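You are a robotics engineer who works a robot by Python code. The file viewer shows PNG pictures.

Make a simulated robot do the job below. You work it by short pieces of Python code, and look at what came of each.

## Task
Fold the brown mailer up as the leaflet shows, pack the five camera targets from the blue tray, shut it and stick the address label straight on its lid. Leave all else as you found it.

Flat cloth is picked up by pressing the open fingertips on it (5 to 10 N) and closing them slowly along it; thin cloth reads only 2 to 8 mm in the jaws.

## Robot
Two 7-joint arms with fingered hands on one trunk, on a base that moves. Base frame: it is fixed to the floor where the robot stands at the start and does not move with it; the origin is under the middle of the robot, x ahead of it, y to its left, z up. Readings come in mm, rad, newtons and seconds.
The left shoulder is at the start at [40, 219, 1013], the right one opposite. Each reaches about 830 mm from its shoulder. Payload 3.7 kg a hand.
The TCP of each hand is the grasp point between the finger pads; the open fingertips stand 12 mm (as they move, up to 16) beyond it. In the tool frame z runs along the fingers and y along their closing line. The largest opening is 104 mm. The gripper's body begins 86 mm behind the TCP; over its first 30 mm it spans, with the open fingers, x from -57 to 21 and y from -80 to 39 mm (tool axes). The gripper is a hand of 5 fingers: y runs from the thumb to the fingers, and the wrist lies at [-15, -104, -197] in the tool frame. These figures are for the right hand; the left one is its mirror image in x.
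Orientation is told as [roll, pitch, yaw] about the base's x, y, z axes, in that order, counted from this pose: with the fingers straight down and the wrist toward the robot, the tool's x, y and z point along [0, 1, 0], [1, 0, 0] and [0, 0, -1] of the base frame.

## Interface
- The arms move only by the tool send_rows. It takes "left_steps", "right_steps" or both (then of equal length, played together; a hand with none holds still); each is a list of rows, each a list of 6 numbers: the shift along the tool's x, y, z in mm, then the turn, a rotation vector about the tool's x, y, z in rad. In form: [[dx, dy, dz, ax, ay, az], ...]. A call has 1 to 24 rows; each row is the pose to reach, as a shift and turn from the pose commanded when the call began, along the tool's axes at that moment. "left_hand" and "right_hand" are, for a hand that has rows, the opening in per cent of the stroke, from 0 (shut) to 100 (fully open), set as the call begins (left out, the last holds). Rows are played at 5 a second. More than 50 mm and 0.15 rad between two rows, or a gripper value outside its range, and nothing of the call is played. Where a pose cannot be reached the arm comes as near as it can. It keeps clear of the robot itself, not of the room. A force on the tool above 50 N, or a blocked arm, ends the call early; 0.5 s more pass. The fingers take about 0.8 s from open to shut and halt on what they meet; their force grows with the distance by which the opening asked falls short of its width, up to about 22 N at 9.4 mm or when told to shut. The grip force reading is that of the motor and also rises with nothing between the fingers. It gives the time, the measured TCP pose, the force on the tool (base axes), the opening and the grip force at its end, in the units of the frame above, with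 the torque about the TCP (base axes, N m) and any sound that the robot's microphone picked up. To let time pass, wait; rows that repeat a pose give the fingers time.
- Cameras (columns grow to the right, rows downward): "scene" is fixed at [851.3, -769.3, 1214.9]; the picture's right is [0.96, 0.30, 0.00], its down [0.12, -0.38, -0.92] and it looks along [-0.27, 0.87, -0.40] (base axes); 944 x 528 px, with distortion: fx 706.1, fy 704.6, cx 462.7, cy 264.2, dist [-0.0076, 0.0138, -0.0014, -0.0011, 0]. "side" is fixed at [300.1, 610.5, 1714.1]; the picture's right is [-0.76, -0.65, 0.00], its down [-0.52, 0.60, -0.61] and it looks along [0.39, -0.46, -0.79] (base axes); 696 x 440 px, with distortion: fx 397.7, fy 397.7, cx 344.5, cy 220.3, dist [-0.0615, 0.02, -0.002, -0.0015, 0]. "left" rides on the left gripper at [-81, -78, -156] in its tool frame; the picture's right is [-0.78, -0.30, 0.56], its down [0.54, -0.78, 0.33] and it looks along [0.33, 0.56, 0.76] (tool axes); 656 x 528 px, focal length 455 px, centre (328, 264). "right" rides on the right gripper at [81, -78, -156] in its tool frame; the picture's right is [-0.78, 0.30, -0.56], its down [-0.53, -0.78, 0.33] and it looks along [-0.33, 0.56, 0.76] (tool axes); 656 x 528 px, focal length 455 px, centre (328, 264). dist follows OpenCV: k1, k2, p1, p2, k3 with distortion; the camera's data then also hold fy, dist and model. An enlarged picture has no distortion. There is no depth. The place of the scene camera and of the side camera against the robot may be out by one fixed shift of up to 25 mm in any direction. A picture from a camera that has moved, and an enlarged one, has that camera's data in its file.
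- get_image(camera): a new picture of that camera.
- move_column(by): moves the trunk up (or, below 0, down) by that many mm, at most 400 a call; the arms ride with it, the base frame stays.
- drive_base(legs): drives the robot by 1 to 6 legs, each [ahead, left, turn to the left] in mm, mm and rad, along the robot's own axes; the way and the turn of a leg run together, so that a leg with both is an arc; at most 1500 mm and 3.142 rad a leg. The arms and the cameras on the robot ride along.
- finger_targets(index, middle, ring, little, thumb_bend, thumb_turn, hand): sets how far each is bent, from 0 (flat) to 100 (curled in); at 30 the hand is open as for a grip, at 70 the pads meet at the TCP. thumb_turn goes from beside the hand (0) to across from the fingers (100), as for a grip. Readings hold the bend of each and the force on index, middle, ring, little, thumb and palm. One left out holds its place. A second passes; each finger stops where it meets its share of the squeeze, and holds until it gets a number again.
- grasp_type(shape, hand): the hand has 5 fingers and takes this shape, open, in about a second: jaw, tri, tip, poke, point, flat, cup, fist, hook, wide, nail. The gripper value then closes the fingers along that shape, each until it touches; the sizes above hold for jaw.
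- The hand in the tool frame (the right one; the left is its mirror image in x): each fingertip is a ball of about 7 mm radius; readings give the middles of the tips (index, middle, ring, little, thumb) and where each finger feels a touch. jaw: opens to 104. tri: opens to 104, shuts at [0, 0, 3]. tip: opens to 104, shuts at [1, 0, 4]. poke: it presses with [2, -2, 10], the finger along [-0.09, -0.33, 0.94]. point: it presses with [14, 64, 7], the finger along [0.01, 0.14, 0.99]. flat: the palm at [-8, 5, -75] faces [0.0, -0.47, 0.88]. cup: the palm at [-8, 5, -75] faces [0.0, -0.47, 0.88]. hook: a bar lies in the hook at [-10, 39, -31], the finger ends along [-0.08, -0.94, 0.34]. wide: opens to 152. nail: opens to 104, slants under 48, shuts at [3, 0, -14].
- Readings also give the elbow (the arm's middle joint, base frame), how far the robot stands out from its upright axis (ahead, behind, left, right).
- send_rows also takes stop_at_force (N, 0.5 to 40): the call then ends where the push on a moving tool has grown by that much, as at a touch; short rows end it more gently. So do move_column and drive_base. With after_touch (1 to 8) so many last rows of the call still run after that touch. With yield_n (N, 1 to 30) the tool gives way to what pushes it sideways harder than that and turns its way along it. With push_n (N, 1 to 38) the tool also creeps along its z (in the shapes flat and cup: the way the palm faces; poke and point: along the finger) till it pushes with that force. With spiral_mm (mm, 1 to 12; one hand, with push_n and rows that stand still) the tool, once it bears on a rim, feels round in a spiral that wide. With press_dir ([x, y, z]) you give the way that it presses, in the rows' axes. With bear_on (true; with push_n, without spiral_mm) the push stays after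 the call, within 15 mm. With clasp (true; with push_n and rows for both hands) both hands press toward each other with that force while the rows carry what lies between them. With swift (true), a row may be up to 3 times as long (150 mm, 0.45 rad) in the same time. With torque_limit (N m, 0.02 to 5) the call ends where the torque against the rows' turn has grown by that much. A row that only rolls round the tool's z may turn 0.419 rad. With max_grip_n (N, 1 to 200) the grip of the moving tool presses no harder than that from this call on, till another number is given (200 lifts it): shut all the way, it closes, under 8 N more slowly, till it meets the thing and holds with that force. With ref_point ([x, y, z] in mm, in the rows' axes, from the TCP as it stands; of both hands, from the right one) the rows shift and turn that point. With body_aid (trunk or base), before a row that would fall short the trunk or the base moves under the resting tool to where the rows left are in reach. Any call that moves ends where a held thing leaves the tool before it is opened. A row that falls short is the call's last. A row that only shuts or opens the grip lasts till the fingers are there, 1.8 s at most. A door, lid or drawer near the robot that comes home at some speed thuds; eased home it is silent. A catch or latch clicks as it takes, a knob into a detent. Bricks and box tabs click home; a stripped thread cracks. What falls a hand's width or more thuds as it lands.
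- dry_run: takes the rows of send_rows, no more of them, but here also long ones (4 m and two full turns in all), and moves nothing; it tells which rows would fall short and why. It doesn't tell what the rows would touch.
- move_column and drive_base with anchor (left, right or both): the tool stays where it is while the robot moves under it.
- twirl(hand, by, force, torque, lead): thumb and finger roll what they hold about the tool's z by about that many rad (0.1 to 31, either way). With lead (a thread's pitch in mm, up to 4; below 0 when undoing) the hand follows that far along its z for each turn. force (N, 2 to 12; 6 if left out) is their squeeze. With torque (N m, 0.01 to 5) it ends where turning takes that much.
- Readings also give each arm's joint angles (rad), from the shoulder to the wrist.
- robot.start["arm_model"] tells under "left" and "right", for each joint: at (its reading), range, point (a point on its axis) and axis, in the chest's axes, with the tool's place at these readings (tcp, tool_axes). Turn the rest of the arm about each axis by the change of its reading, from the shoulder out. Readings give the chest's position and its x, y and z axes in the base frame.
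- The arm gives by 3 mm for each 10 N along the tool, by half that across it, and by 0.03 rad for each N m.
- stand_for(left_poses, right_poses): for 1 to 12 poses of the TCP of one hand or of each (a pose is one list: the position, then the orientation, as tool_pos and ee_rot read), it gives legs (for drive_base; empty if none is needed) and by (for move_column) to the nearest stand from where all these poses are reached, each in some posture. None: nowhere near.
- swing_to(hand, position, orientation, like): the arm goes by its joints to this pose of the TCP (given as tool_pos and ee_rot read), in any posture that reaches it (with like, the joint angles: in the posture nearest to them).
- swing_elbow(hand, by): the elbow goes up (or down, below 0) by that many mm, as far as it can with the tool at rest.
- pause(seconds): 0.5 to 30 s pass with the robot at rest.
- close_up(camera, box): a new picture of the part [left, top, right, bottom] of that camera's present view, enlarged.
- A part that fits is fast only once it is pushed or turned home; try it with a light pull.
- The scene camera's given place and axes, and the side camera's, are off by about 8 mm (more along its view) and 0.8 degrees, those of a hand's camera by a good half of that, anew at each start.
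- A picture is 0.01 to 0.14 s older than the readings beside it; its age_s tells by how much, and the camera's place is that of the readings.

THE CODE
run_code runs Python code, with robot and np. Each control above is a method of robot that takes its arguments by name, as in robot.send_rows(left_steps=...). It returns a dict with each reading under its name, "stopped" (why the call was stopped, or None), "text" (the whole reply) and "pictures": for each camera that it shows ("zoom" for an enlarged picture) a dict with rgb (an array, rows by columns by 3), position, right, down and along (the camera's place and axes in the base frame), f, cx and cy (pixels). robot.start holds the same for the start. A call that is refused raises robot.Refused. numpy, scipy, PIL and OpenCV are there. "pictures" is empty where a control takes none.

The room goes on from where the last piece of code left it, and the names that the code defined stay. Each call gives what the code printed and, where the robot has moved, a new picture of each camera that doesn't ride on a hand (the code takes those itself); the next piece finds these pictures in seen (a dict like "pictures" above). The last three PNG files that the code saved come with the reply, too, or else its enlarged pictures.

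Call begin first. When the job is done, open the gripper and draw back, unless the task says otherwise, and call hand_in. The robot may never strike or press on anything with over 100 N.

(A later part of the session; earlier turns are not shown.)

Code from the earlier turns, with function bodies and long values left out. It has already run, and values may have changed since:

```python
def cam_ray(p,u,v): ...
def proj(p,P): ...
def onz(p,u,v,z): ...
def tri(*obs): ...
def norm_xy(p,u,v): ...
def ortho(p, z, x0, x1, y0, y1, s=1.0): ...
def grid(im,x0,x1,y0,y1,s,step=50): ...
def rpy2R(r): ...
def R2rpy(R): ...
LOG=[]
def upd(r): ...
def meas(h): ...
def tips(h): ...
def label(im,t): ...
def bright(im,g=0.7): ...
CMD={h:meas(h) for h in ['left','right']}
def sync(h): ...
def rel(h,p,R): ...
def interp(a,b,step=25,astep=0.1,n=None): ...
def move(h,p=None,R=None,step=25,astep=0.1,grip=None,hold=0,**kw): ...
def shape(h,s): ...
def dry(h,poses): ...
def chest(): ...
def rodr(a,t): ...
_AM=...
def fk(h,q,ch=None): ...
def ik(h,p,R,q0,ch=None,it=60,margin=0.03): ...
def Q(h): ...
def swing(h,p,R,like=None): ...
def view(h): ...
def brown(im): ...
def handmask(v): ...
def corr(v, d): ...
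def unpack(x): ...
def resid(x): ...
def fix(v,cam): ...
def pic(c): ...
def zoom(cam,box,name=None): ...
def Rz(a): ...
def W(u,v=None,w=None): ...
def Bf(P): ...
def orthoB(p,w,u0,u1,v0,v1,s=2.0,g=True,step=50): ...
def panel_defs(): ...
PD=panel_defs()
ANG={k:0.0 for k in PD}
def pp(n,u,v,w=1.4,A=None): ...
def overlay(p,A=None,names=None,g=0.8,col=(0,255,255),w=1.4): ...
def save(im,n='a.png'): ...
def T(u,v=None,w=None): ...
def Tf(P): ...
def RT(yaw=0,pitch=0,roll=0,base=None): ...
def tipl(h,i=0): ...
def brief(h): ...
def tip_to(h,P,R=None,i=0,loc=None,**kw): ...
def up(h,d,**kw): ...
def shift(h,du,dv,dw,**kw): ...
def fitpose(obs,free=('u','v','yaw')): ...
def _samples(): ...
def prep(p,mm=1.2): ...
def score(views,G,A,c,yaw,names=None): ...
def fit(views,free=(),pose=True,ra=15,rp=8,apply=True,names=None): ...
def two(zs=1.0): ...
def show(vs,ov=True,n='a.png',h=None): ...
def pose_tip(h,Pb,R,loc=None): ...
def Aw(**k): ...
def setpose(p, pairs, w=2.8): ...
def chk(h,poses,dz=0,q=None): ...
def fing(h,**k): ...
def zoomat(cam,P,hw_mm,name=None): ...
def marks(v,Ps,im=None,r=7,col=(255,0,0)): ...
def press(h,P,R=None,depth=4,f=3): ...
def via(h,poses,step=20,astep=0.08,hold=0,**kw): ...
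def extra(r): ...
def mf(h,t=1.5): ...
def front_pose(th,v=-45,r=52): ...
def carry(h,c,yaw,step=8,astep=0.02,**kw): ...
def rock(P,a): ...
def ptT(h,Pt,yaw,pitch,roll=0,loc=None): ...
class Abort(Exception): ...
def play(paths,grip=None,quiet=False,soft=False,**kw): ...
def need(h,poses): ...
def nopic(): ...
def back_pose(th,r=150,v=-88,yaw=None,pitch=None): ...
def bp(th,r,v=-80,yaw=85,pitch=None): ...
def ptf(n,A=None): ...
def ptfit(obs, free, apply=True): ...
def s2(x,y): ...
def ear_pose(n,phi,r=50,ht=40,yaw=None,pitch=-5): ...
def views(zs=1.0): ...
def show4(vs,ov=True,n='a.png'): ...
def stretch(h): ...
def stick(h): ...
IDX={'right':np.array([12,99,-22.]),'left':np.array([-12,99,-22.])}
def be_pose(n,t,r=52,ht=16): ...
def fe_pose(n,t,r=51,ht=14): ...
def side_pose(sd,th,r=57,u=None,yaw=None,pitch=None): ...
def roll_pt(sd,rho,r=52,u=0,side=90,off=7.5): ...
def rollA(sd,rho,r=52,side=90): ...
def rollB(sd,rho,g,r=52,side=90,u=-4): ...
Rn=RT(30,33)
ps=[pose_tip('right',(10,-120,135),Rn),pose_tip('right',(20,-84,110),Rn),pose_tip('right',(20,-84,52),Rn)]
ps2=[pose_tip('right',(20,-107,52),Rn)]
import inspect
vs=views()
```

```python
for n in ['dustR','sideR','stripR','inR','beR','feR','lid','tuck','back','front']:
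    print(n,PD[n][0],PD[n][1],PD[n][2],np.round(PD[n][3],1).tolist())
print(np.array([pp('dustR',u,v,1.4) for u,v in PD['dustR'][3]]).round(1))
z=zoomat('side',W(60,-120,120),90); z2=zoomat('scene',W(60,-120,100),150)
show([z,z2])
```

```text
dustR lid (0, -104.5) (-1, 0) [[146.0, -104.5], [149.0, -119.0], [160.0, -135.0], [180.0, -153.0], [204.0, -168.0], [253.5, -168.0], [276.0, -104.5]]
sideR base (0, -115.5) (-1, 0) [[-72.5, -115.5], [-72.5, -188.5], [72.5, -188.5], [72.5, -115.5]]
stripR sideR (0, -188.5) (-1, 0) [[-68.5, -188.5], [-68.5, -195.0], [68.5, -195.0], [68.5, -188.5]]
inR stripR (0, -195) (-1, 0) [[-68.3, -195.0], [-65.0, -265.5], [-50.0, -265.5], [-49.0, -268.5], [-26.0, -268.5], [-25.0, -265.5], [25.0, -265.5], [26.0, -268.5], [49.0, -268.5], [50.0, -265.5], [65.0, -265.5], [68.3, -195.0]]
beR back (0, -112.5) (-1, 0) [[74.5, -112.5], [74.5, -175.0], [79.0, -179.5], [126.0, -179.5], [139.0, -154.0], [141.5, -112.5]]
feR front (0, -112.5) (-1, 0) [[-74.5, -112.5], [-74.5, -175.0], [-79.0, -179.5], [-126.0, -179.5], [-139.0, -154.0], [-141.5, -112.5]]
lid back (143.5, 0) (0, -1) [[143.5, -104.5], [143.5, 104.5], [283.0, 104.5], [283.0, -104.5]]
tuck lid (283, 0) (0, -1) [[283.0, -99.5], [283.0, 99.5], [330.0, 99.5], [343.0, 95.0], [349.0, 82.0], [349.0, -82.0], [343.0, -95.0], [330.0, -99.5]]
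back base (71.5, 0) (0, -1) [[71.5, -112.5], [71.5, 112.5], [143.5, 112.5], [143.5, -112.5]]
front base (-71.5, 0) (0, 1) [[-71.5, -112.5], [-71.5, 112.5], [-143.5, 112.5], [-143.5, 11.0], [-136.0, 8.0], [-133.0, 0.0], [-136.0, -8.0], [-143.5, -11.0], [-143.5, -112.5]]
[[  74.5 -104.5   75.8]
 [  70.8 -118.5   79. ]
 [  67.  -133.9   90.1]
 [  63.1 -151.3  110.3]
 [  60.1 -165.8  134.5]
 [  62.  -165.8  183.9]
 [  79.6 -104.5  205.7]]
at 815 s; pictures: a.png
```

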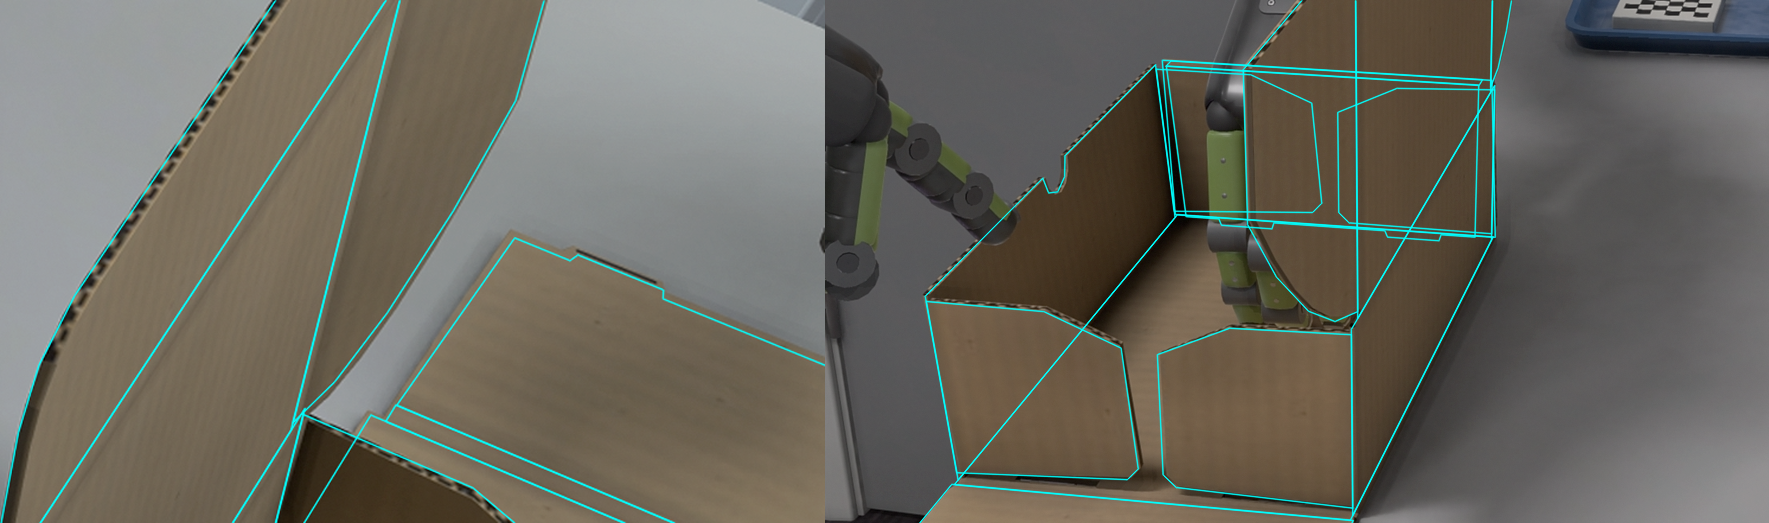

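```python
h='right'
P1=pose_tip(h,(-10,-150,205),RT(50,5)); P2=pose_tip(h,(50,-52,203),RT(42,0)); P3=pose_tip(h,(106,-52,199),RT(42,0))
need(h,[P1,P2,P3]); chk(h,[P1,P2,P3])
via(h,[P1,P2])
move(h,*P3,step=4,stop_at_force=3,hold=2)
mf(h)
vs=views(); 
ANG['back']=84; ANG['lid']=-10
fit(vs[:3],free=('back','lid','dustR','tuck','beR'),ra=8); show4(vs)
```

```text
q [ 1.16  1.55 -0.91  2.23  1.85 -1.23 -0.24] err 0.0 0.0 elbow [-457. -521.  336.] wrist [-224. -354.  397.]
 q [ 1.2   1.17 -0.96  2.3   1.44 -1.24  0.32] err 0.1 0.0 elbow [-348. -490.  293.] wrist [-203. -250.  378.]
 q [ 1.21  1.04 -0.99  2.1   1.41 -1.26  0.21] err 0.0 0.0 elbow [-314. -470.  283.] wrist [-147. -247.  374.]
R tcp=[ -16.  -124.2  179.6] idx=[ 47.3 -50.7 203.5] th=[ -21.9 -120.6  220.6] F=[-0.2  0.9  0.8] w=84.5 ff=[0.0, 0.0, 0.0, 0.0, 0.0, 0.0] err [-0.5  3.  -1.4]
R tcp=[  40.1 -123.6  175.7] idx=[103.8 -48.  202.7] th=[  34.1 -120.1  216.7] F=[-0.2 -1.4  0.4] w=86.5 ff=[0.8, 0.0, 0.0, 0.0, 0.1, 0.0] err [-0.3  3.6 -1.3]
right meanF [-1.18  0.14  0.87] [1.1, 0.1, 0.0, 0.0, 0.0, 0.0] [[9.2, 98.6, -18.3], None, None, None, None]
pose [-130.8  -37.2    0. ] 3.1 {'front': 87.6, 'back': 84.2, 'lid': -11.0, 'tuck': -0.6, 'feL': 87.0, 'beL': 94.0, 'sideL': 90.0, 'stripL': 90.0, 'inL': 90.0, 'feR': 91.2, 'beR': 90.5, 'dustR': 15.4} score 689
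at 823 s; pictures: scene, side, a.png
```

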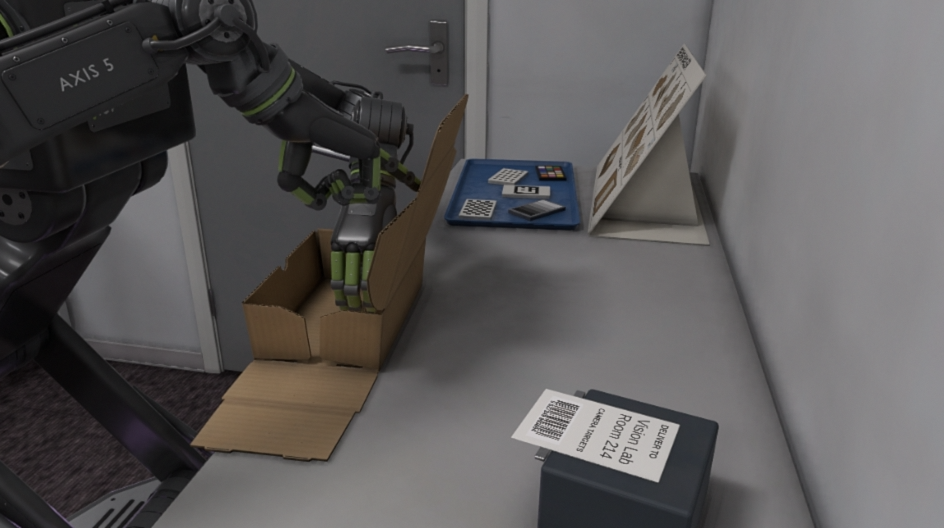

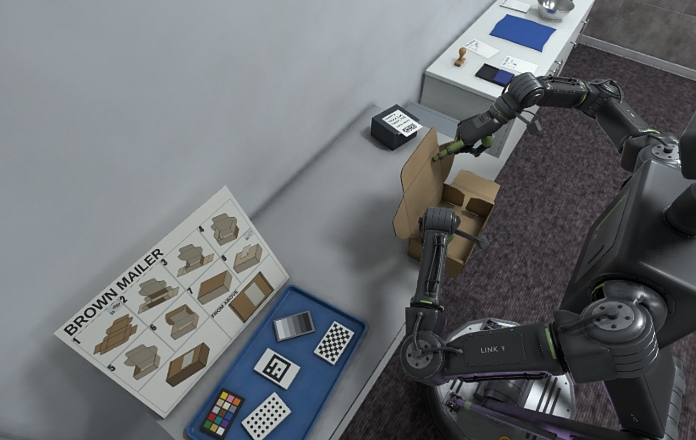

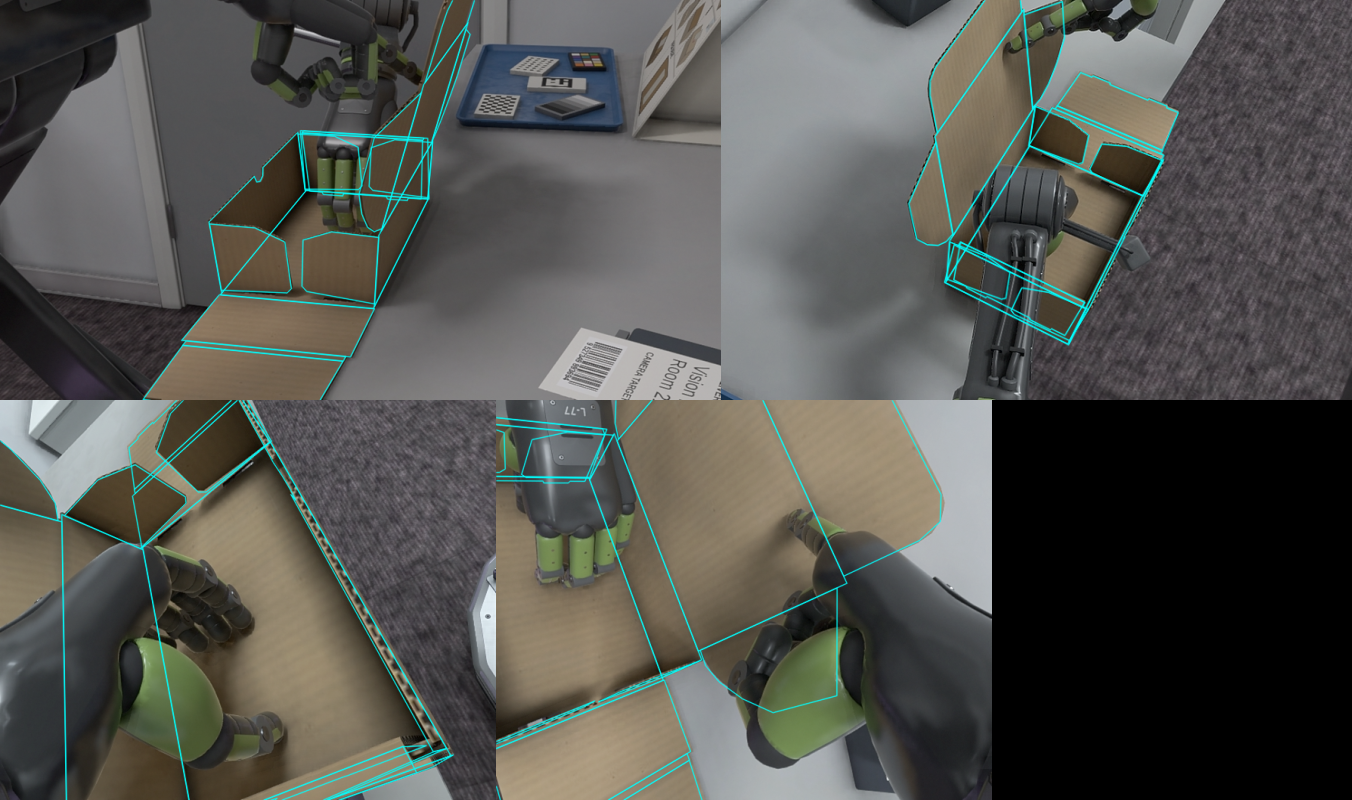

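```python
h='right'
move(h,*P2,step=5,hold=1)
via(h,[P1, pose_tip(h,(-50,-200,140),RT(60,0))],hold=1)
vs=views(); ANG['back']=85; ANG['lid']=-5
fit(vs,free=('back','lid','dustR','tuck','beR','feR'),ra=8); show4(vs)
print(np.array([pp('dustR',u,v,2.8) for u,v in PD['dustR'][3]]).round(1))
print(brief('left'))
```

```text
R tcp=[ -15.8 -125.7  179.7] idx=[ 47.8 -52.5 205.3] th=[ -21.8 -122.1  220.7] F=[ 0.3  0.7 -0.1] w=84.2 ff=[0.0, 0.0, 0.1, 0.0, 0.0, 0.0] err [ 0.1  1.7 -1.3]
R tcp=[ -90.4 -288.5  116.2] idx=[ -52.9 -199.2  142.3] th=[ -97.6 -287.   157.1] F=[ 0.7 -0.3  0. ] w=84.2 ff=[0.0, 0.0, 0.1, 0.0, 0.0, 0.1] err [-1.3  3.2 -1.8]
pose [-130.2  -37.3    0. ] 3.1 {'front': 87.6, 'back': 86.6, 'lid': -6.4, 'tuck': 3.3, 'feL': 87.0, 'beL': 94.0, 'sideL': 90.0, 'stripL': 90.0, 'inL': 90.0, 'feR': 91.3, 'beR': 92.1, 'dustR': 14.4} score 780
[[  74.9 -104.2   76. ]
 [  71.8 -118.2   79.5]
 [  69.8 -133.7   91.1]
 [  68.7 -151.1  111.5]
 [  69.1 -165.6  135.8]
 [  77.6 -165.6  184.6]
 [  97.  -104.2  204.1]]
L tcp=[-0.3 42.6 16.4] idx=[-4.6  9.  11.2] th=[-1.4 76.6 14.8] F=[ 1.3 -0.8 13. ] w=51.3 ff=[4.2, 8.4, 0.1, 0.1, 0.0, 0.0]
at 828 s; pictures: scene, side, a.png
```

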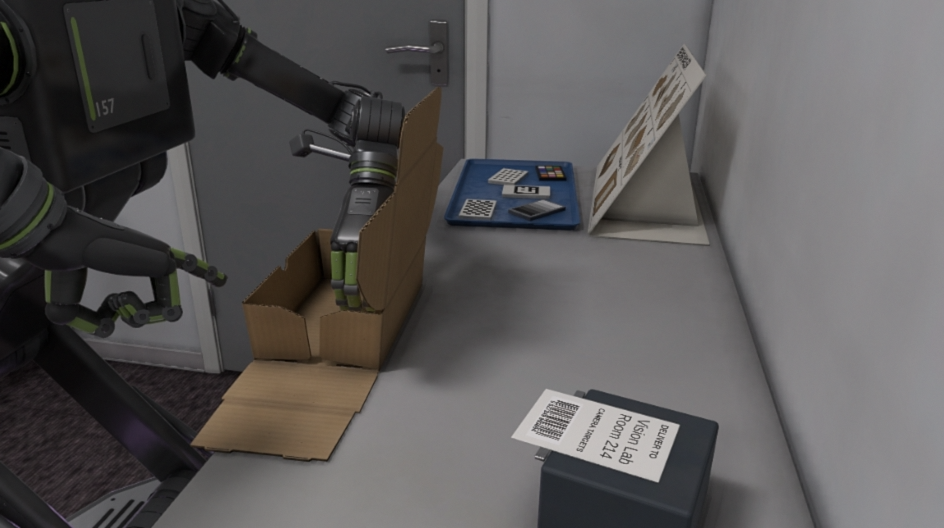

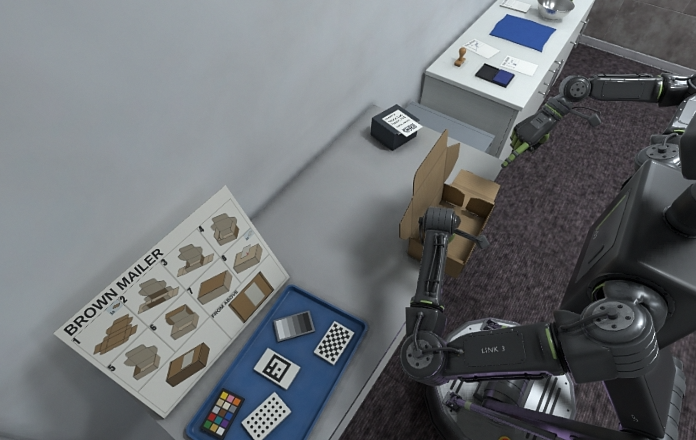

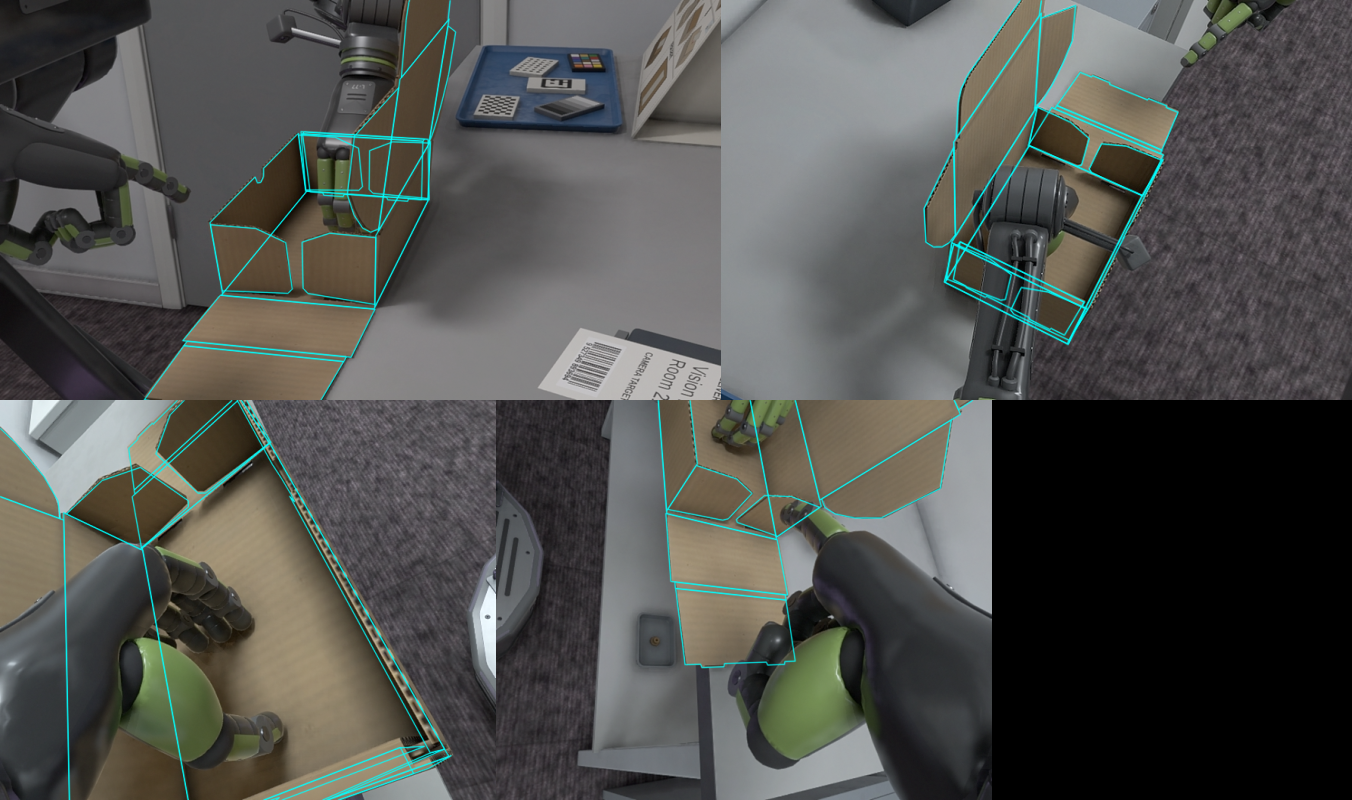

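```python
h='right'; sd='R'
A1=pose_tip(h,(-70,-215,70),RT(65,-10)); A2=pose_tip(h,(-110,-215,40),RT(45,-32)); A3=pose_tip(h,(-108,-205,-22),RT(36,-38)); A4=side_pose(sd,-16)
S=[side_pose(sd,t) for t in (-8,0,15,30,45,58,70,80,86)]
chk(h,[A1,A2,A3,A4]+S)
print(dry(h,[A1,A2,A3,A4]+S))
for P in (A3,A4,S[0]): print(Tf(P[0]+P[1]@IDX[h]).round(1), Tf(P[0]).round(1))
print(Tf(W(-72.5,-172,0)))
```

```text
q [ 1.01  1.72 -1.51  1.93  2.44 -0.8  -1.56] err 0.0 0.0 elbow [-504. -522.  347.] wrist [-249. -480.  207.]
 q [ 1.78  2.07 -2.54  1.99  2.83 -0.65 -2.11] err 17.1 0.033 elbow [-617. -490.  286.] wrist [-387. -475.  103.]
 q [ 1.75  2.18 -2.54  2.06  2.83 -0.56 -2.12] err 88.7 0.15 elbow [-648. -473.  285.] wrist [-418. -462.  102.]
 q [ 1.75  2.   -2.54  2.17  2.83 -0.31 -2.  ] err 102.8 0.212 elbow [-598. -499.  293.] wrist [-370. -424.  124.]
 q [ 1.76  2.01 -2.54  2.16  2.83 -0.32 -2.  ] err 97.5 0.199 elbow [-602. -497.  291.] wrist [-371. -425.  124.]
 q [ 1.77  2.03 -2.54  2.17  2.83 -0.33 -2.01] err 92.1 0.186 elbow [-605. -495.  289.] wrist [-372. -426.  124.]
 q [ 1.78  2.04 -2.54  2.17  2.83 -0.34 -2.01] err 82.3 0.164 elbow [-609. -493.  286.] wrist [-373. -425.  126.]
 q [ 1.73  1.94 -2.54  2.22  2.83 -0.17 -1.97] err 38.4 0.085 elbow [-581. -506.  299.] wrist [-363. -404.  130.]
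 q [ 1.63  1.83 -2.5   2.3   2.83  0.02 -1.92] err 0.1 0.0 elbow [-550. -515.  311.] wrist [-358. -377.  137.]
 q [ 0.58  1.76 -1.47  2.41  2.83  0.17 -1.74] err 0.1 0.001 elbow [-502. -521.  366.] wrist [-349. -360.  174.]
 q [-0.1   1.77 -0.69  2.26  2.81 -0.07 -1.69] err 0.1 0.001 elbow [-461. -519.  380.] wrist [-296. -381.  181.]
 q [-0.54  1.78 -0.15  2.12  2.69 -0.28 -1.6 ] err 0.1 0.0 elbow [-432. -516.  375.] wrist [-247. -390.  185.]
 q [-0.82  1.8   0.17  2.03  2.67 -0.4  -1.59] err 0.2 0.0 elbow [-413. -513.  368.] wrist [-217. -393.  187.]
right hand would fall short: row 2, 3, 4, 5, 6, 7, 8, 9 (row 2: joint 3, 5 at its end (1 is at the shoulder); short by 16.0 mm and 0.087 rad; another posture of the arm reaches the last pose; with body_aid the robot looks for a place from which the rows are in reach)
right fingertips at the last pose, as now bent (base frame): [[481.0, -217.0, 858.0], [469.0, -321.0, 859.0], [482.0, -331.0, 866.0], [493.0, -337.0, 872.0], [454.0, -313.0, 854.0]]
[-226.9 -247.9  -22. ] [-269.4 -297.9 -100.3]
[-179.  -208.1  -22.9] [-222.3 -257.3 -101.2]
[-178.9 -210.9  -15.3] [-222.2 -260.2  -93.6]
[-193.268 -212.999    0.   ]
at 828 s; pictures: scene, side
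```

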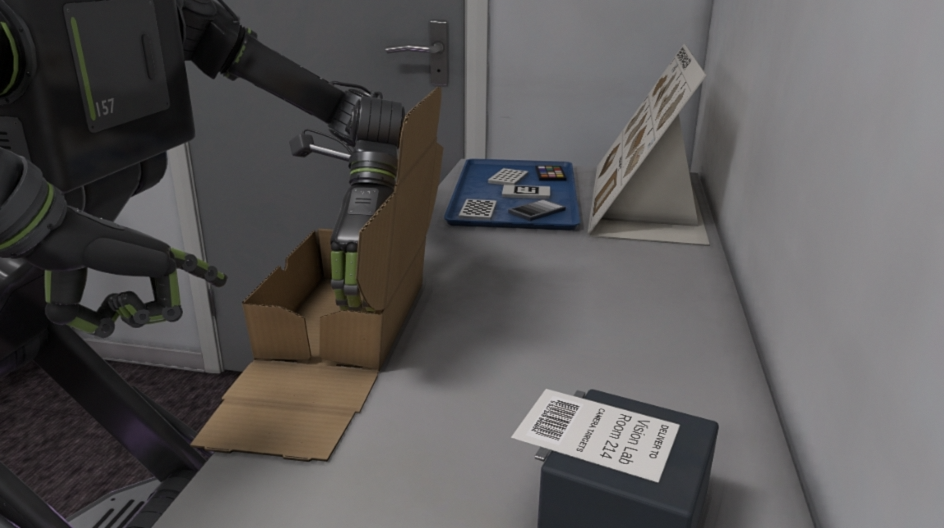

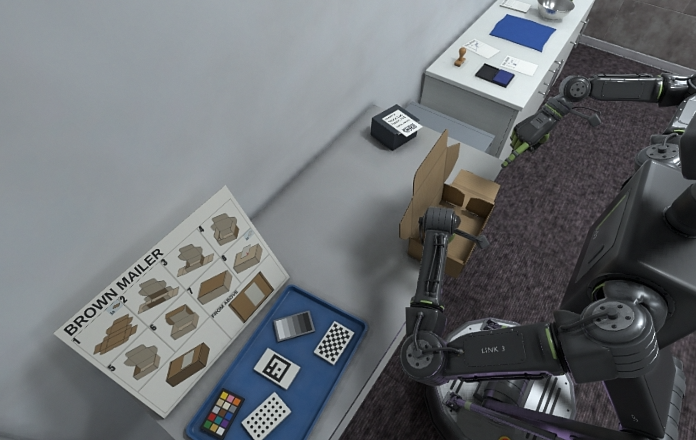

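```python
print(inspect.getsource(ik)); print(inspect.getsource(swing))
M=robot.start['arm_model']['right']
print([j['range'] for j in M['joints']] if 'joints' in M else M)
print(Q('right').round(2), Q('left').round(2))
def postures(h,P,n=40,seed=0,ch=None):
    rng=np.random.default_rng(seed); ch=chest() if ch is None else ch
    M=robot.start['arm_model'][h]; J=M['joints'] if 'joints' in M else None
    lo=np.array([j['range'][0] for j in J]); hi=np.array([j['range'][1] for j in J]); out=[]
    for i in range(n):
        q,e1,e2=ik(h,*P,lo+(hi-lo)*(0.15+0.7*rng.random(7)),ch)
        if e1<1 and e2<0.01: out.append((min((q-lo).min(),(hi-q).min()),q,Tf(fk(h,q,ch)[2][3])))
    out.sort(key=lambda a:-a[0]); return out
for m,q,e in postures('right',A4)[:14]: print(round(m,2),q.round(2),e.round(0))
```

```text
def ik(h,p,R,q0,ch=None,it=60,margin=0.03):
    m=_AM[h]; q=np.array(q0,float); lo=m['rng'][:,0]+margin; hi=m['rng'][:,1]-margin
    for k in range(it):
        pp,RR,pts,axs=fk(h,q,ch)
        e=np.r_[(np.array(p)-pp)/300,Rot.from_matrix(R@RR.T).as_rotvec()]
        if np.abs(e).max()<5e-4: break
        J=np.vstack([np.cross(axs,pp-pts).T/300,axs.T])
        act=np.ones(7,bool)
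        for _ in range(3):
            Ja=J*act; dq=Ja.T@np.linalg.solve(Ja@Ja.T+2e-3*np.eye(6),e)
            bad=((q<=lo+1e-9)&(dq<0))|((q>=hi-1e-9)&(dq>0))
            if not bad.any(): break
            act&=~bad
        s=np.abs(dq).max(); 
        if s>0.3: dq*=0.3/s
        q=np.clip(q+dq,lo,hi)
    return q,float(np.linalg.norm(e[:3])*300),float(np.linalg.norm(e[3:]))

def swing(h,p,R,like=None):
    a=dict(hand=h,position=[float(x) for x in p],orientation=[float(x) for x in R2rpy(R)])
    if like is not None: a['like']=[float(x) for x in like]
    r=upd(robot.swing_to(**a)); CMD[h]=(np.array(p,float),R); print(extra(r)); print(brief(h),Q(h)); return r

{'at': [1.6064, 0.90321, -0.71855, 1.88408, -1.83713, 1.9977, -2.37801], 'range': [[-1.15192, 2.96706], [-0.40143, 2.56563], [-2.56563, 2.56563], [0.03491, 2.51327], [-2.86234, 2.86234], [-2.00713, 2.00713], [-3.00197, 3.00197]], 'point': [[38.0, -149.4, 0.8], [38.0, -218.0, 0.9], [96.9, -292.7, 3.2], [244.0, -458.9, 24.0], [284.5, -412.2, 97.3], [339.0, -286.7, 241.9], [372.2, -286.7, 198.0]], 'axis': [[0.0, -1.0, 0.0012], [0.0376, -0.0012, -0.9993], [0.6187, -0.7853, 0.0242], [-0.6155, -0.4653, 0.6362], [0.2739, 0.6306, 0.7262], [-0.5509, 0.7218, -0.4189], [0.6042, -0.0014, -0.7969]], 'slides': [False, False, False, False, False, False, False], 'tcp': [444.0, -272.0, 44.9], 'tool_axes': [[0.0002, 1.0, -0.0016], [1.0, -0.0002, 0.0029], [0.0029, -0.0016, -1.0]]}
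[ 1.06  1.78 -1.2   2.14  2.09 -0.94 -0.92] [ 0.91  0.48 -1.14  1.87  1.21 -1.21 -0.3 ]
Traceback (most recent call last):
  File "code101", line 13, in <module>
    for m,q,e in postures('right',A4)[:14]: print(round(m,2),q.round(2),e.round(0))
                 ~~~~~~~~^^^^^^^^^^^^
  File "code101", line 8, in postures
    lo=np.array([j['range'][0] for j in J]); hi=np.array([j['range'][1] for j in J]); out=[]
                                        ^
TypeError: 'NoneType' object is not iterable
at 828 s; pictures: none, as the robot has not moved
```

```python
def postures(h,P,n=40,seed=0,ch=None):
    rng=np.random.default_rng(seed); ch=chest() if ch is None else ch
    lo,hi=_AM[h]['rng'].T; out=[]
    for i in range(n):
        q,e1,e2=ik(h,*P,lo+(hi-lo)*(0.15+0.7*rng.random(7)),ch)
        if e1<1 and e2<0.01: out.append((min((q-lo).min(),(hi-q).min()),q,Tf(fk(h,q,ch)[2][3])))
    out.sort(key=lambda a:-a[0]); return out
for m,q,e in postures('right',A4,60)[:24]: print(round(m,2),q.round(2),e.round(0))
print(Tf(chest()[0]))
print([ (l if isinstance(l,str) else '')[:0] for l in LOG[:1]], type(LOG[0]), len(LOG))
```

```text
0.69 [ 0.15  1.35 -1.39  1.83  1.08  0.77 -0.25] [-465. -510.  244.]
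0.69 [-0.42  1.26 -0.7   1.83  0.82  0.62 -0.08] [-512. -503.  225.]
0.69 [-0.24  1.31 -0.93  1.83  0.94  0.68 -0.16] [-493. -508.  233.]
0.69 [ 0.25  1.35 -1.5   1.83  1.11  0.79 -0.26] [-459. -511.  246.]
0.58 [-0.56  0.17  0.49  1.83  1.76 -1.07 -1.62] [-630. -270.   58.]
0.57 [-0.58  0.22  0.45  1.83 -1.34  1.01  1.5 ] [-635. -284.   64.]
0.57 [-0.59  1.17 -0.44  1.83  0.6   0.54  0.08] [-540. -494.  211.]
0.55 [-0.6   1.16 -0.43  1.83  0.58  0.54  0.1 ] [-542. -493.  209.]
0.54 [-0.61  0.29  0.4   1.83 -1.26  0.93  1.48] [-640. -304.   73.]
0.53 [-0.53  0.13  0.53  1.83  1.72 -1.12 -1.61] [-625. -257.   52.]
0.5 [-0.66  0.4   0.31  1.83 -1.14  0.82  1.42] [-643. -334.   89.]
0.49 [ 0.74  1.33 -2.08  1.83  1.24  0.9  -0.33] [-426. -509.  255.]
0.42 [-0.73  0.77  0.03  1.83 -0.48  0.51  0.96] [-618. -427.  149.]
0.41 [-0.45  0.    0.66  1.83 -1.55  1.28  1.54] [-604. -219.   38.]
0.4 [-0.44 -0.    0.66  1.83  1.59 -1.29 -1.6 ] [-602. -217.   37.]
0.32 [-0.73  0.72  0.07  1.83  2.54 -0.54 -2.09] [-624. -416.  141.]
0.24 [-0.29 -0.16  0.86  1.83  1.43 -1.52 -1.61] [-559. -170.   25.]
0.19 [-0.22 -0.21  0.95  1.83  1.36 -1.62 -1.63] [-539. -154.   23.]
0.19 [-0.22 -0.22  0.96  1.82 -1.78  1.62  1.51] [-537. -153.   23.]
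0.14 [ 0.39  1.35 -1.66  1.82 -2.   -0.82  2.86] [-450. -511.  249.]
0.13 [ 0.26  1.35 -1.52  1.83 -2.03 -0.79  2.88] [-458. -511.  246.]
0.12 [-0.11 -0.28  1.09  1.83  1.26 -1.75 -1.66] [-505. -134.   22.]
0.11 [ 0.18  1.35 -1.42  1.83 -2.06 -0.78  2.89] [-463. -510.  245.]
0.1 [-0.06 -0.3   1.15  1.82 -1.92  1.8   1.46] [-491. -128.   23.]
[-520.306   12.57   330.8  ]
[''] <class 'dict'> 318
at 828 s; pictures: none, as the robot has not moved
```

```python
h='right'
A0=pose_tip(h,(-135,-240,90),RT(45,-32))
qg=np.array([0.15,1.35,-1.39,1.83,1.08,0.77,-0.25])
q=qg
for P in (A3,A2,A0): 
    q,e1,e2=ik(h,*P,q,chest()); print(q.round(2),e1)
qA0=q
def simswing(h,q1,loc=None):
    q0=Q(h); loc=IDX[h] if loc is None else np.array(loc,float)
    for s in np.linspace(0,1,7):
        p,R,pts,_=fk(h,q0+(q1-q0)*s,chest()); print(' tip',Bf(p+R@loc).round(0),'tcp',Bf(p).round(0),'wrist',Bf(pts[5]).round(0),'elbow',Bf(pts[3]).round(0))
simswing(h,qA0)
old=CMD[h]; CMD[h]=A0; chk(h,[A2,A3,A4]+S,q=qA0); CMD[h]=old
```

```text
[ 0.08  1.43 -1.45  1.77  0.98  0.95 -0.17] 0.04477602040139815
[ 0.17  1.7  -1.4   1.94  0.73  0.81  0.12] 0.0033645163753510112
[ 0.15  1.89 -1.43  2.    0.71  0.94  0.16] 0.07941225891153092
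 tip [ -54. -196.  139.] tcp [ -93. -288.  116.] wrist [-134. -386.  313.] elbow [-414. -461.  360.]
 tip [  -6. -249.   92.] tcp [ -66. -330.   72.] wrist [-145. -397.  270.] elbow [-414. -460.  369.]
 tip [  15. -293.   65.] tcp [ -53. -364.   40.] wrist [-165. -408.  229.] elbow [-413. -459.  378.]
 tip [  14. -312.   55.] tcp [ -55. -380.   21.] wrist [-191. -418.  194.] elbow [-409. -458.  387.]
 tip [ -11. -303.   57.] tcp [ -72. -371.   11.] wrist [-225. -428.  165.] elbow [-404. -457.  396.]
 tip [ -61. -275.   67.] tcp [-112. -341.    9.] wrist [-263. -437.  144.] elbow [-396. -456.  405.]
 tip [-135. -240.   90.] tcp [-178. -300.   19.] wrist [-304. -447.  131.] elbow [-386. -455.  412.]
 q [ 0.16  1.7  -1.39  1.94  0.73  0.81  0.12] err 0.0 0.0 elbow [-482. -522.  354.] wrist [-386. -473.   81.]
 q [ 0.12  1.43 -1.5   1.77  0.99  0.95 -0.18] err 0.1 0.0 elbow [-472. -517.  268.] wrist [-418. -438.   -9.]
 q [ 0.19  1.35 -1.44  1.83  1.09  0.78 -0.26] err 0.0 0.0 elbow [-462. -511.  245.] wrist [-373. -395.  -10.]
 q [ 0.19  1.37 -1.44  1.85  1.09  0.77 -0.25] err 0.1 0.0 elbow [-463. -513.  252.] wrist [-373. -398.   -3.]
 q [ 0.2   1.4  -1.43  1.87  1.1   0.77 -0.25] err 0.1 0.0 elbow [-464. -514.  259.] wrist [-373. -399.    5.]
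 q [ 0.2   1.44 -1.43  1.92  1.11  0.76 -0.25] err 0.0 0.0 elbow [-467. -517.  273.] wrist [-373. -400.   20.]
 q [ 0.24  1.6  -1.39  2.12  1.28  0.53 -0.36] err 0.2 0.001 elbow [-475. -523.  321.] wrist [-369. -393.   80.]
 q [ 0.31  1.72 -1.34  2.3   1.7   0.29 -0.69] err 0.0 0.0 elbow [-485. -522.  358.] wrist [-358. -377.  137.]
 q [ 0.12  1.79 -1.06  2.41  2.41  0.22 -1.28] err 0.1 0.0 elbow [-478. -519.  384.] wrist [-349. -360.  174.]
 q [ 0.02  1.75 -0.79  2.26  2.4  -0.09 -1.3 ] err 0.1 0.0 elbow [-468. -520.  373.] wrist [-296. -381.  181.]
 q [-0.14  1.61 -0.44  2.12  2.2  -0.4  -1.17] err 0.0 0.0 elbow [-463. -523.  334.] wrist [-247. -390.  185.]
 q [-0.09  1.41 -0.32  2.03  2.   -0.69 -1.08] err 0.0 0.0 elbow [-467. -518.  274.] wrist [-216. -393.  187.]
at 828 s; pictures: none, as the robot has not moved
```

```python
h='right'
shift(h,-20,-30,70)
A0=pose_tip(h,(-110,-240,190),RT(50,-25))
q,e1,e2=ik(h,*A0,qA0,chest()); print(q.round(2),e1); simswing(h,q); qA0=q
```

```text
R tcp=[-113.5 -317.4  185.8] idx=[ -75.8 -228.1  211.8] th=[-120.7 -315.9  226.7] F=[ 0.5  0.5 -0.4] w=84.3 ff=[0.1, 0.0, 0.0, 0.1, 0.0, 0.1] err [-3.8  4.2 -2.2]
[ 0.13  2.26 -1.16  2.13  0.58  0.93  0.55] 0.01326750600196493
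 tip [ -74. -226.  209.] tcp [-113. -318.  186.] wrist [-156. -416.  383.] elbow [-447. -452.  374.]
 tip [ -11. -303.  165.] tcp [ -79. -378.  149.] wrist [-165. -425.  350.] elbow [-454. -446.  395.]
 tip [  22. -367.  154.] tcp [ -57. -428.  134.] wrist [-179. -433.  322.] elbow [-455. -439.  420.]
 tip [  33. -389.  166.] tcp [ -45. -447.  134.] wrist [-197. -440.  298.] elbow [-450. -431.  446.]
 tip [  18. -361.  178.] tcp [ -48. -426.  135.] wrist [-216. -446.  281.] elbow [-437. -423.  473.]
 tip [ -28. -302.  184.] tcp [ -80. -373.  130.] wrist [-236. -451.  269.] elbow [-417. -414.  497.]
 tip [-110. -240.  190.] tcp [-153. -309.  128.] wrist [-256. -455.  263.] elbow [-390. -404.  518.]
at 830 s; pictures: scene, side
```

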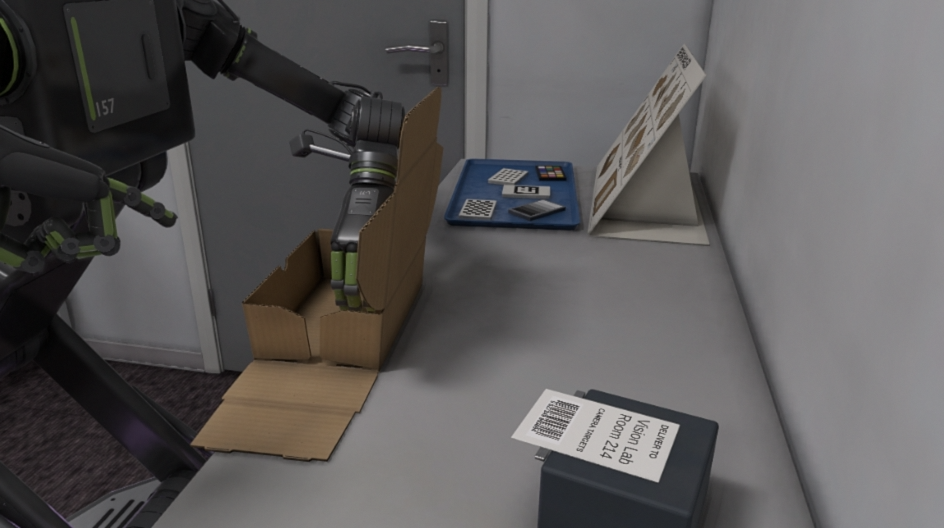

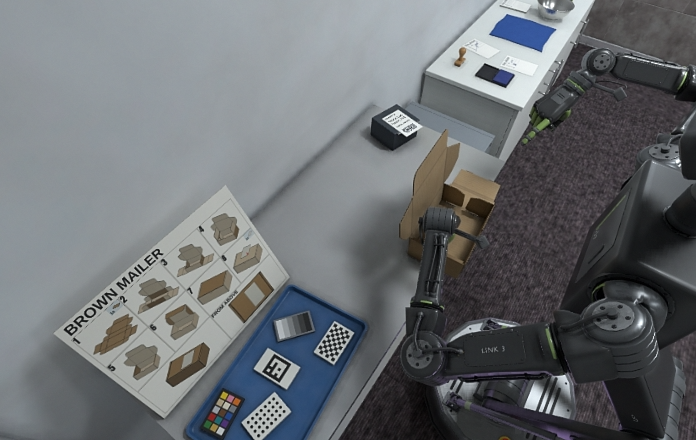

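```python
h='right'
swing(h,*A0,like=qA0)
print(brief('left'))
print(dry(h,[A2,A3,A4]+S))
```

```text
R tcp=[-152.3 -308.9  127.9] idx=[-112.3 -242.6  191.7] th=[-169.7 -319.3  164.2] F=[-0.3 -0.4  0.1] w=84.2 ff=[0.1, 0.0, 0.0, 0.0, 0.0, 0.0] [ 0.143  2.26  -1.173  2.133  0.572  0.93   0.55 ]
L tcp=[-1.  44.2 17. ] idx=[-5.8 10.9 11.3] th=[-2.  78.2 15.4] F=[-0.2  0.1 13.7] w=50.8 ff=[10.2, 3.7, 0.0, 0.1, 0.1, 0.0]
every row is in reach
right fingertips at the last pose, as now bent (base frame): [[481.0, -219.0, 860.0], [469.0, -323.0, 861.0], [483.0, -332.0, 868.0], [493.0, -339.0, 873.0], [455.0, -315.0, 855.0]]
at 833 s; pictures: scene, side
```

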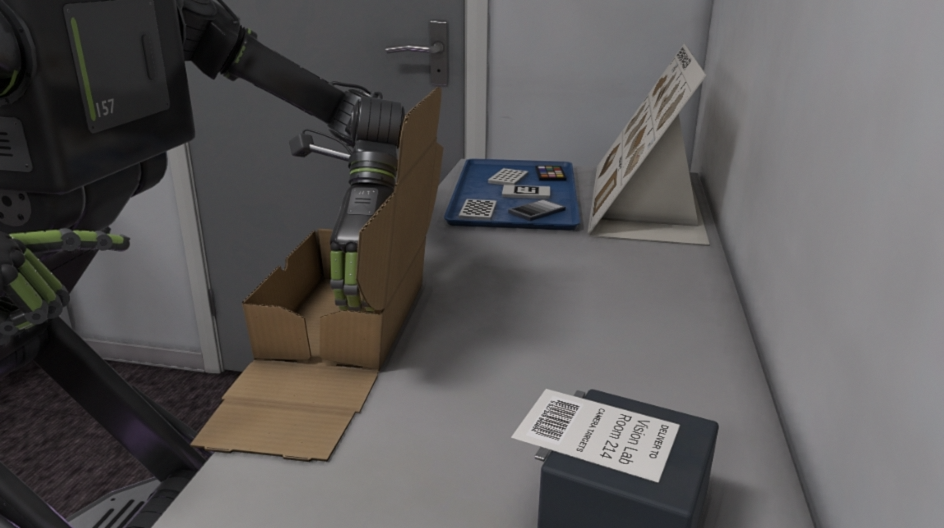

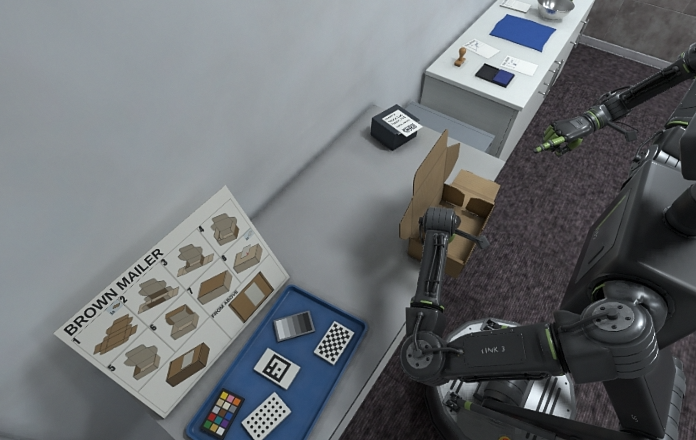

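```python
h='right'
via(h,[A2]); via(h,[A3],step=12,stop_at_force=6); move(h,*A4,step=6,stop_at_force=4,hold=1)
print(Tf(tips(h)).round(0))
vs=views(); fit(vs,free=('back','lid','dustR','sideR','beR','feR'),ra=5,rp=4); show4(vs); print(brief('left'))
```

```text
R tcp=[-152.7 -273.9  -31.9] idx=[-113.2 -217.1   40.7] th=[-173.9 -285.9    1.8] F=[ 0.8 -0.   0.2] w=84.2 ff=[0.1, 0.0, 0.0, 0.0, 0.0, 0.0] err [-0.1  0.7 -0.8]
R tcp=[-153.6 -252.6  -98.7] idx=[-112.1 -207.4  -19.3] th=[-179.2 -263.1  -67.7] F=[ 0.7 -0.3  0.2] w=84.2 ff=[0.0, 0.0, 0.0, 0.0, 0.0, 0.0] err [-0.5 -0.   1.6]
R tcp=[-104.2 -214.9 -100. ] idx=[ -61.9 -170.4  -20.7] th=[-130.1 -224.8  -69. ] F=[ 0.4 -0.5 -0.6] w=84.3 ff=[0.0, 0.0, 0.0, 0.0, 0.1, 0.0] err [-0.3 -0.3  1.2]
[[-183. -211.  -21.]
 [-242. -284.  -65.]
 [-238. -301.  -61.]
 [-235. -313.  -58.]
 [-248. -269.  -69.]]
pose [-130.1  -37.5    0. ] 3.2 {'front': 87.6, 'back': 86.5, 'lid': -6.2, 'tuck': 3.3, 'feL': 87.0, 'beL': 94.0, 'sideL': 90.0, 'stripL': 90.0, 'inL': 90.0, 'feR': 92.1, 'beR': 93.1, 'dustR': 15.1, 'sideR': 0.7} score 742
L tcp=[-1.7 43.2 15.5] idx=[-7.2 10.5  9.9] th=[-2.7 77.2 13.9] F=[-0.1 -1.3 13.6] w=51.8 ff=[9.3, 4.1, 0.0, 0.1, 0.0, 0.0]
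at 842 s; pictures: scene, side, a.png
```

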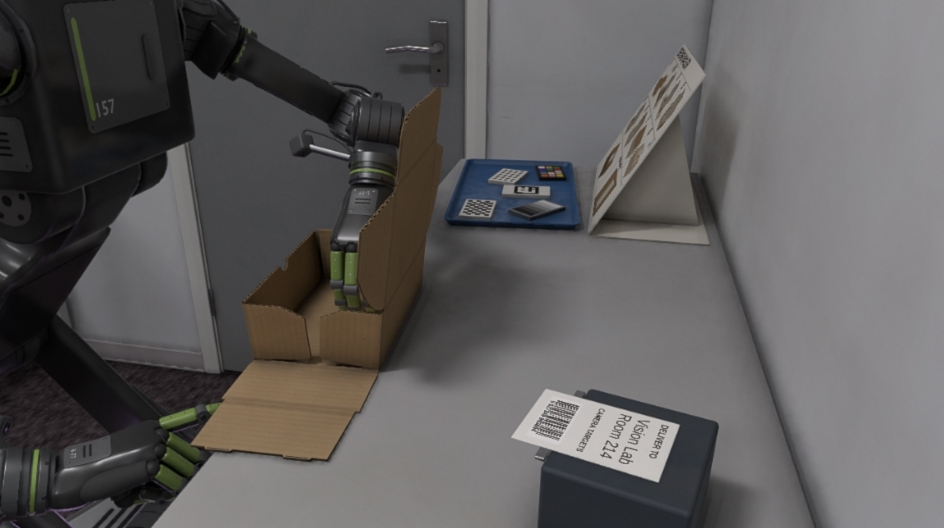

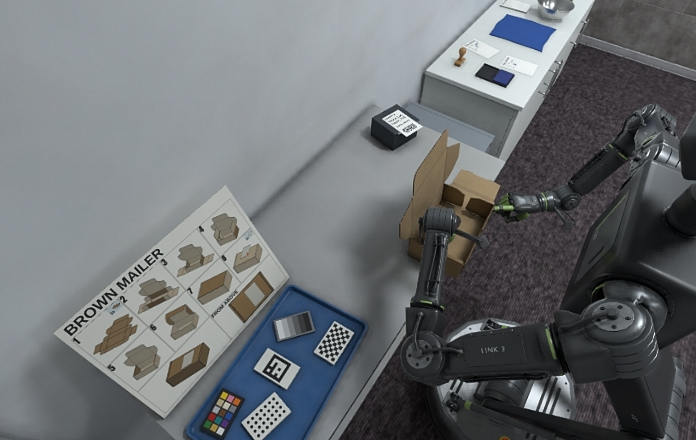

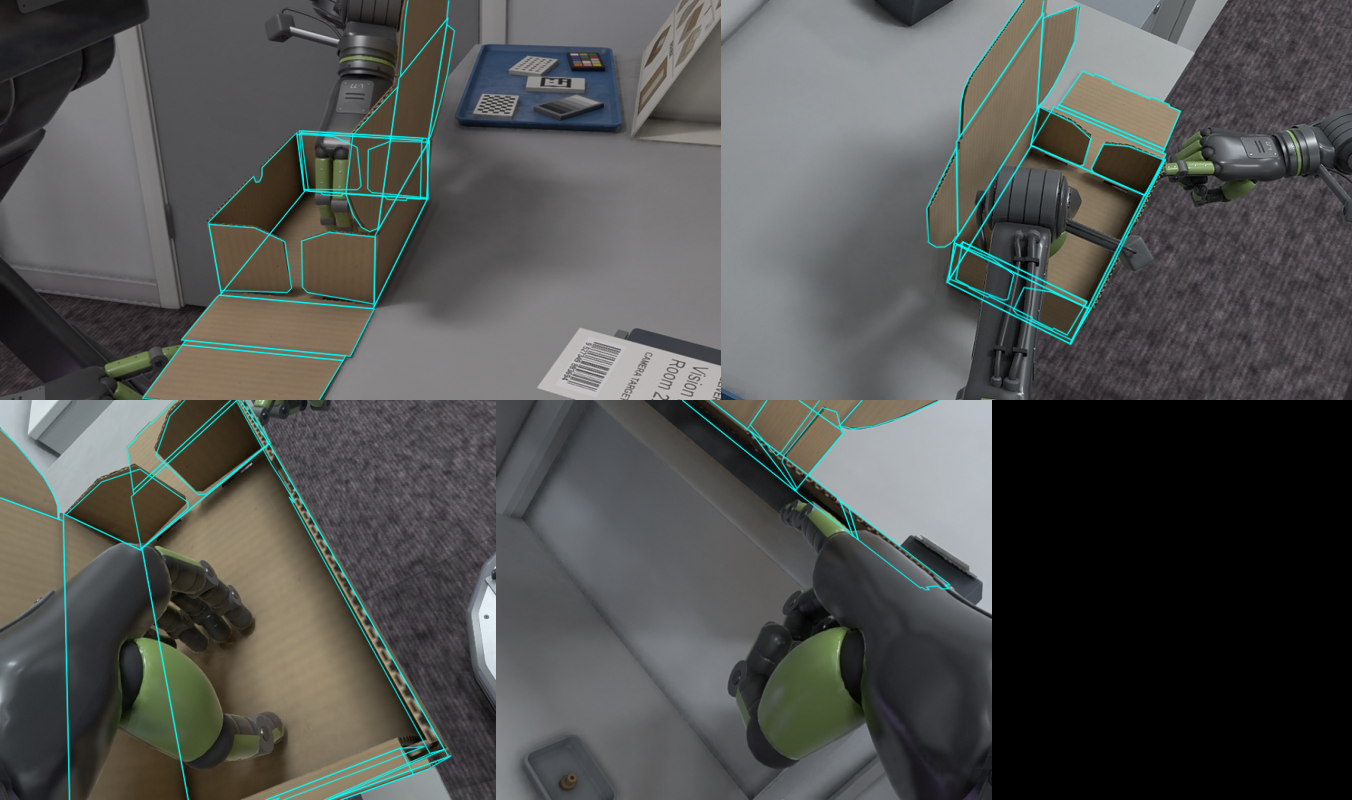

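```python
h='right'; sd='R'
play({h:[side_pose(sd,t,u=-54) for t in np.arange(-12,57,4)]},soft=True,stop_at_force=8)
ANG['sideR']=56
vs=views(); fit(vs,free=('sideR','rollR','back','lid','dustR','beR','feR'),ra=8,rp=6); show4(vs); print(brief('left'))
print(np.array([pp('dustR',u,v,2.8) for u,v in PD['dustR'][3]]).round(1))
```

```text
R tcp=[-122.7 -217.4    2.1] idx=[ -55.8 -161.8   40.3] th=[-134.8 -218.    41.9] F=[-1.9 -0.5 -1.1] w=81.8 ff=[1.6, 0.0, 0.0, 0.1, 0.0, 0.1] err [0.  0.1 0.5]
pose [-129.8  -38.3    0. ] 3.1 {'front': 87.6, 'back': 86.3, 'lid': -5.0, 'tuck': 3.3, 'feL': 87.0, 'beL': 94.0, 'sideL': 90.0, 'stripL': 90.0, 'inL': 90.0, 'feR': 90.5, 'beR': 90.1, 'dustR': 13.7, 'sideR': 51.2, 'stripR': -0.6, 'inR': -0.6} score 757
L tcp=[-1.3 44.4 15.7] idx=[-6.7 11.7 10. ] th=[-2.3 78.5 14.2] F=[-0.1  0.  12.5] w=52.0 ff=[5.5, 7.7, 0.0, 0.0, 0.0, 0.0]
[[  75.2 -104.2   75.9]
 [  72.3 -118.3   79.4]
 [  70.2 -133.8   90.9]
 [  69.  -151.3  111.3]
 [  69.1 -165.9  135.5]
 [  76.7 -165.9  184.5]
 [  95.  -104.2  204.4]]
at 847 s; pictures: scene, side, a.png
```

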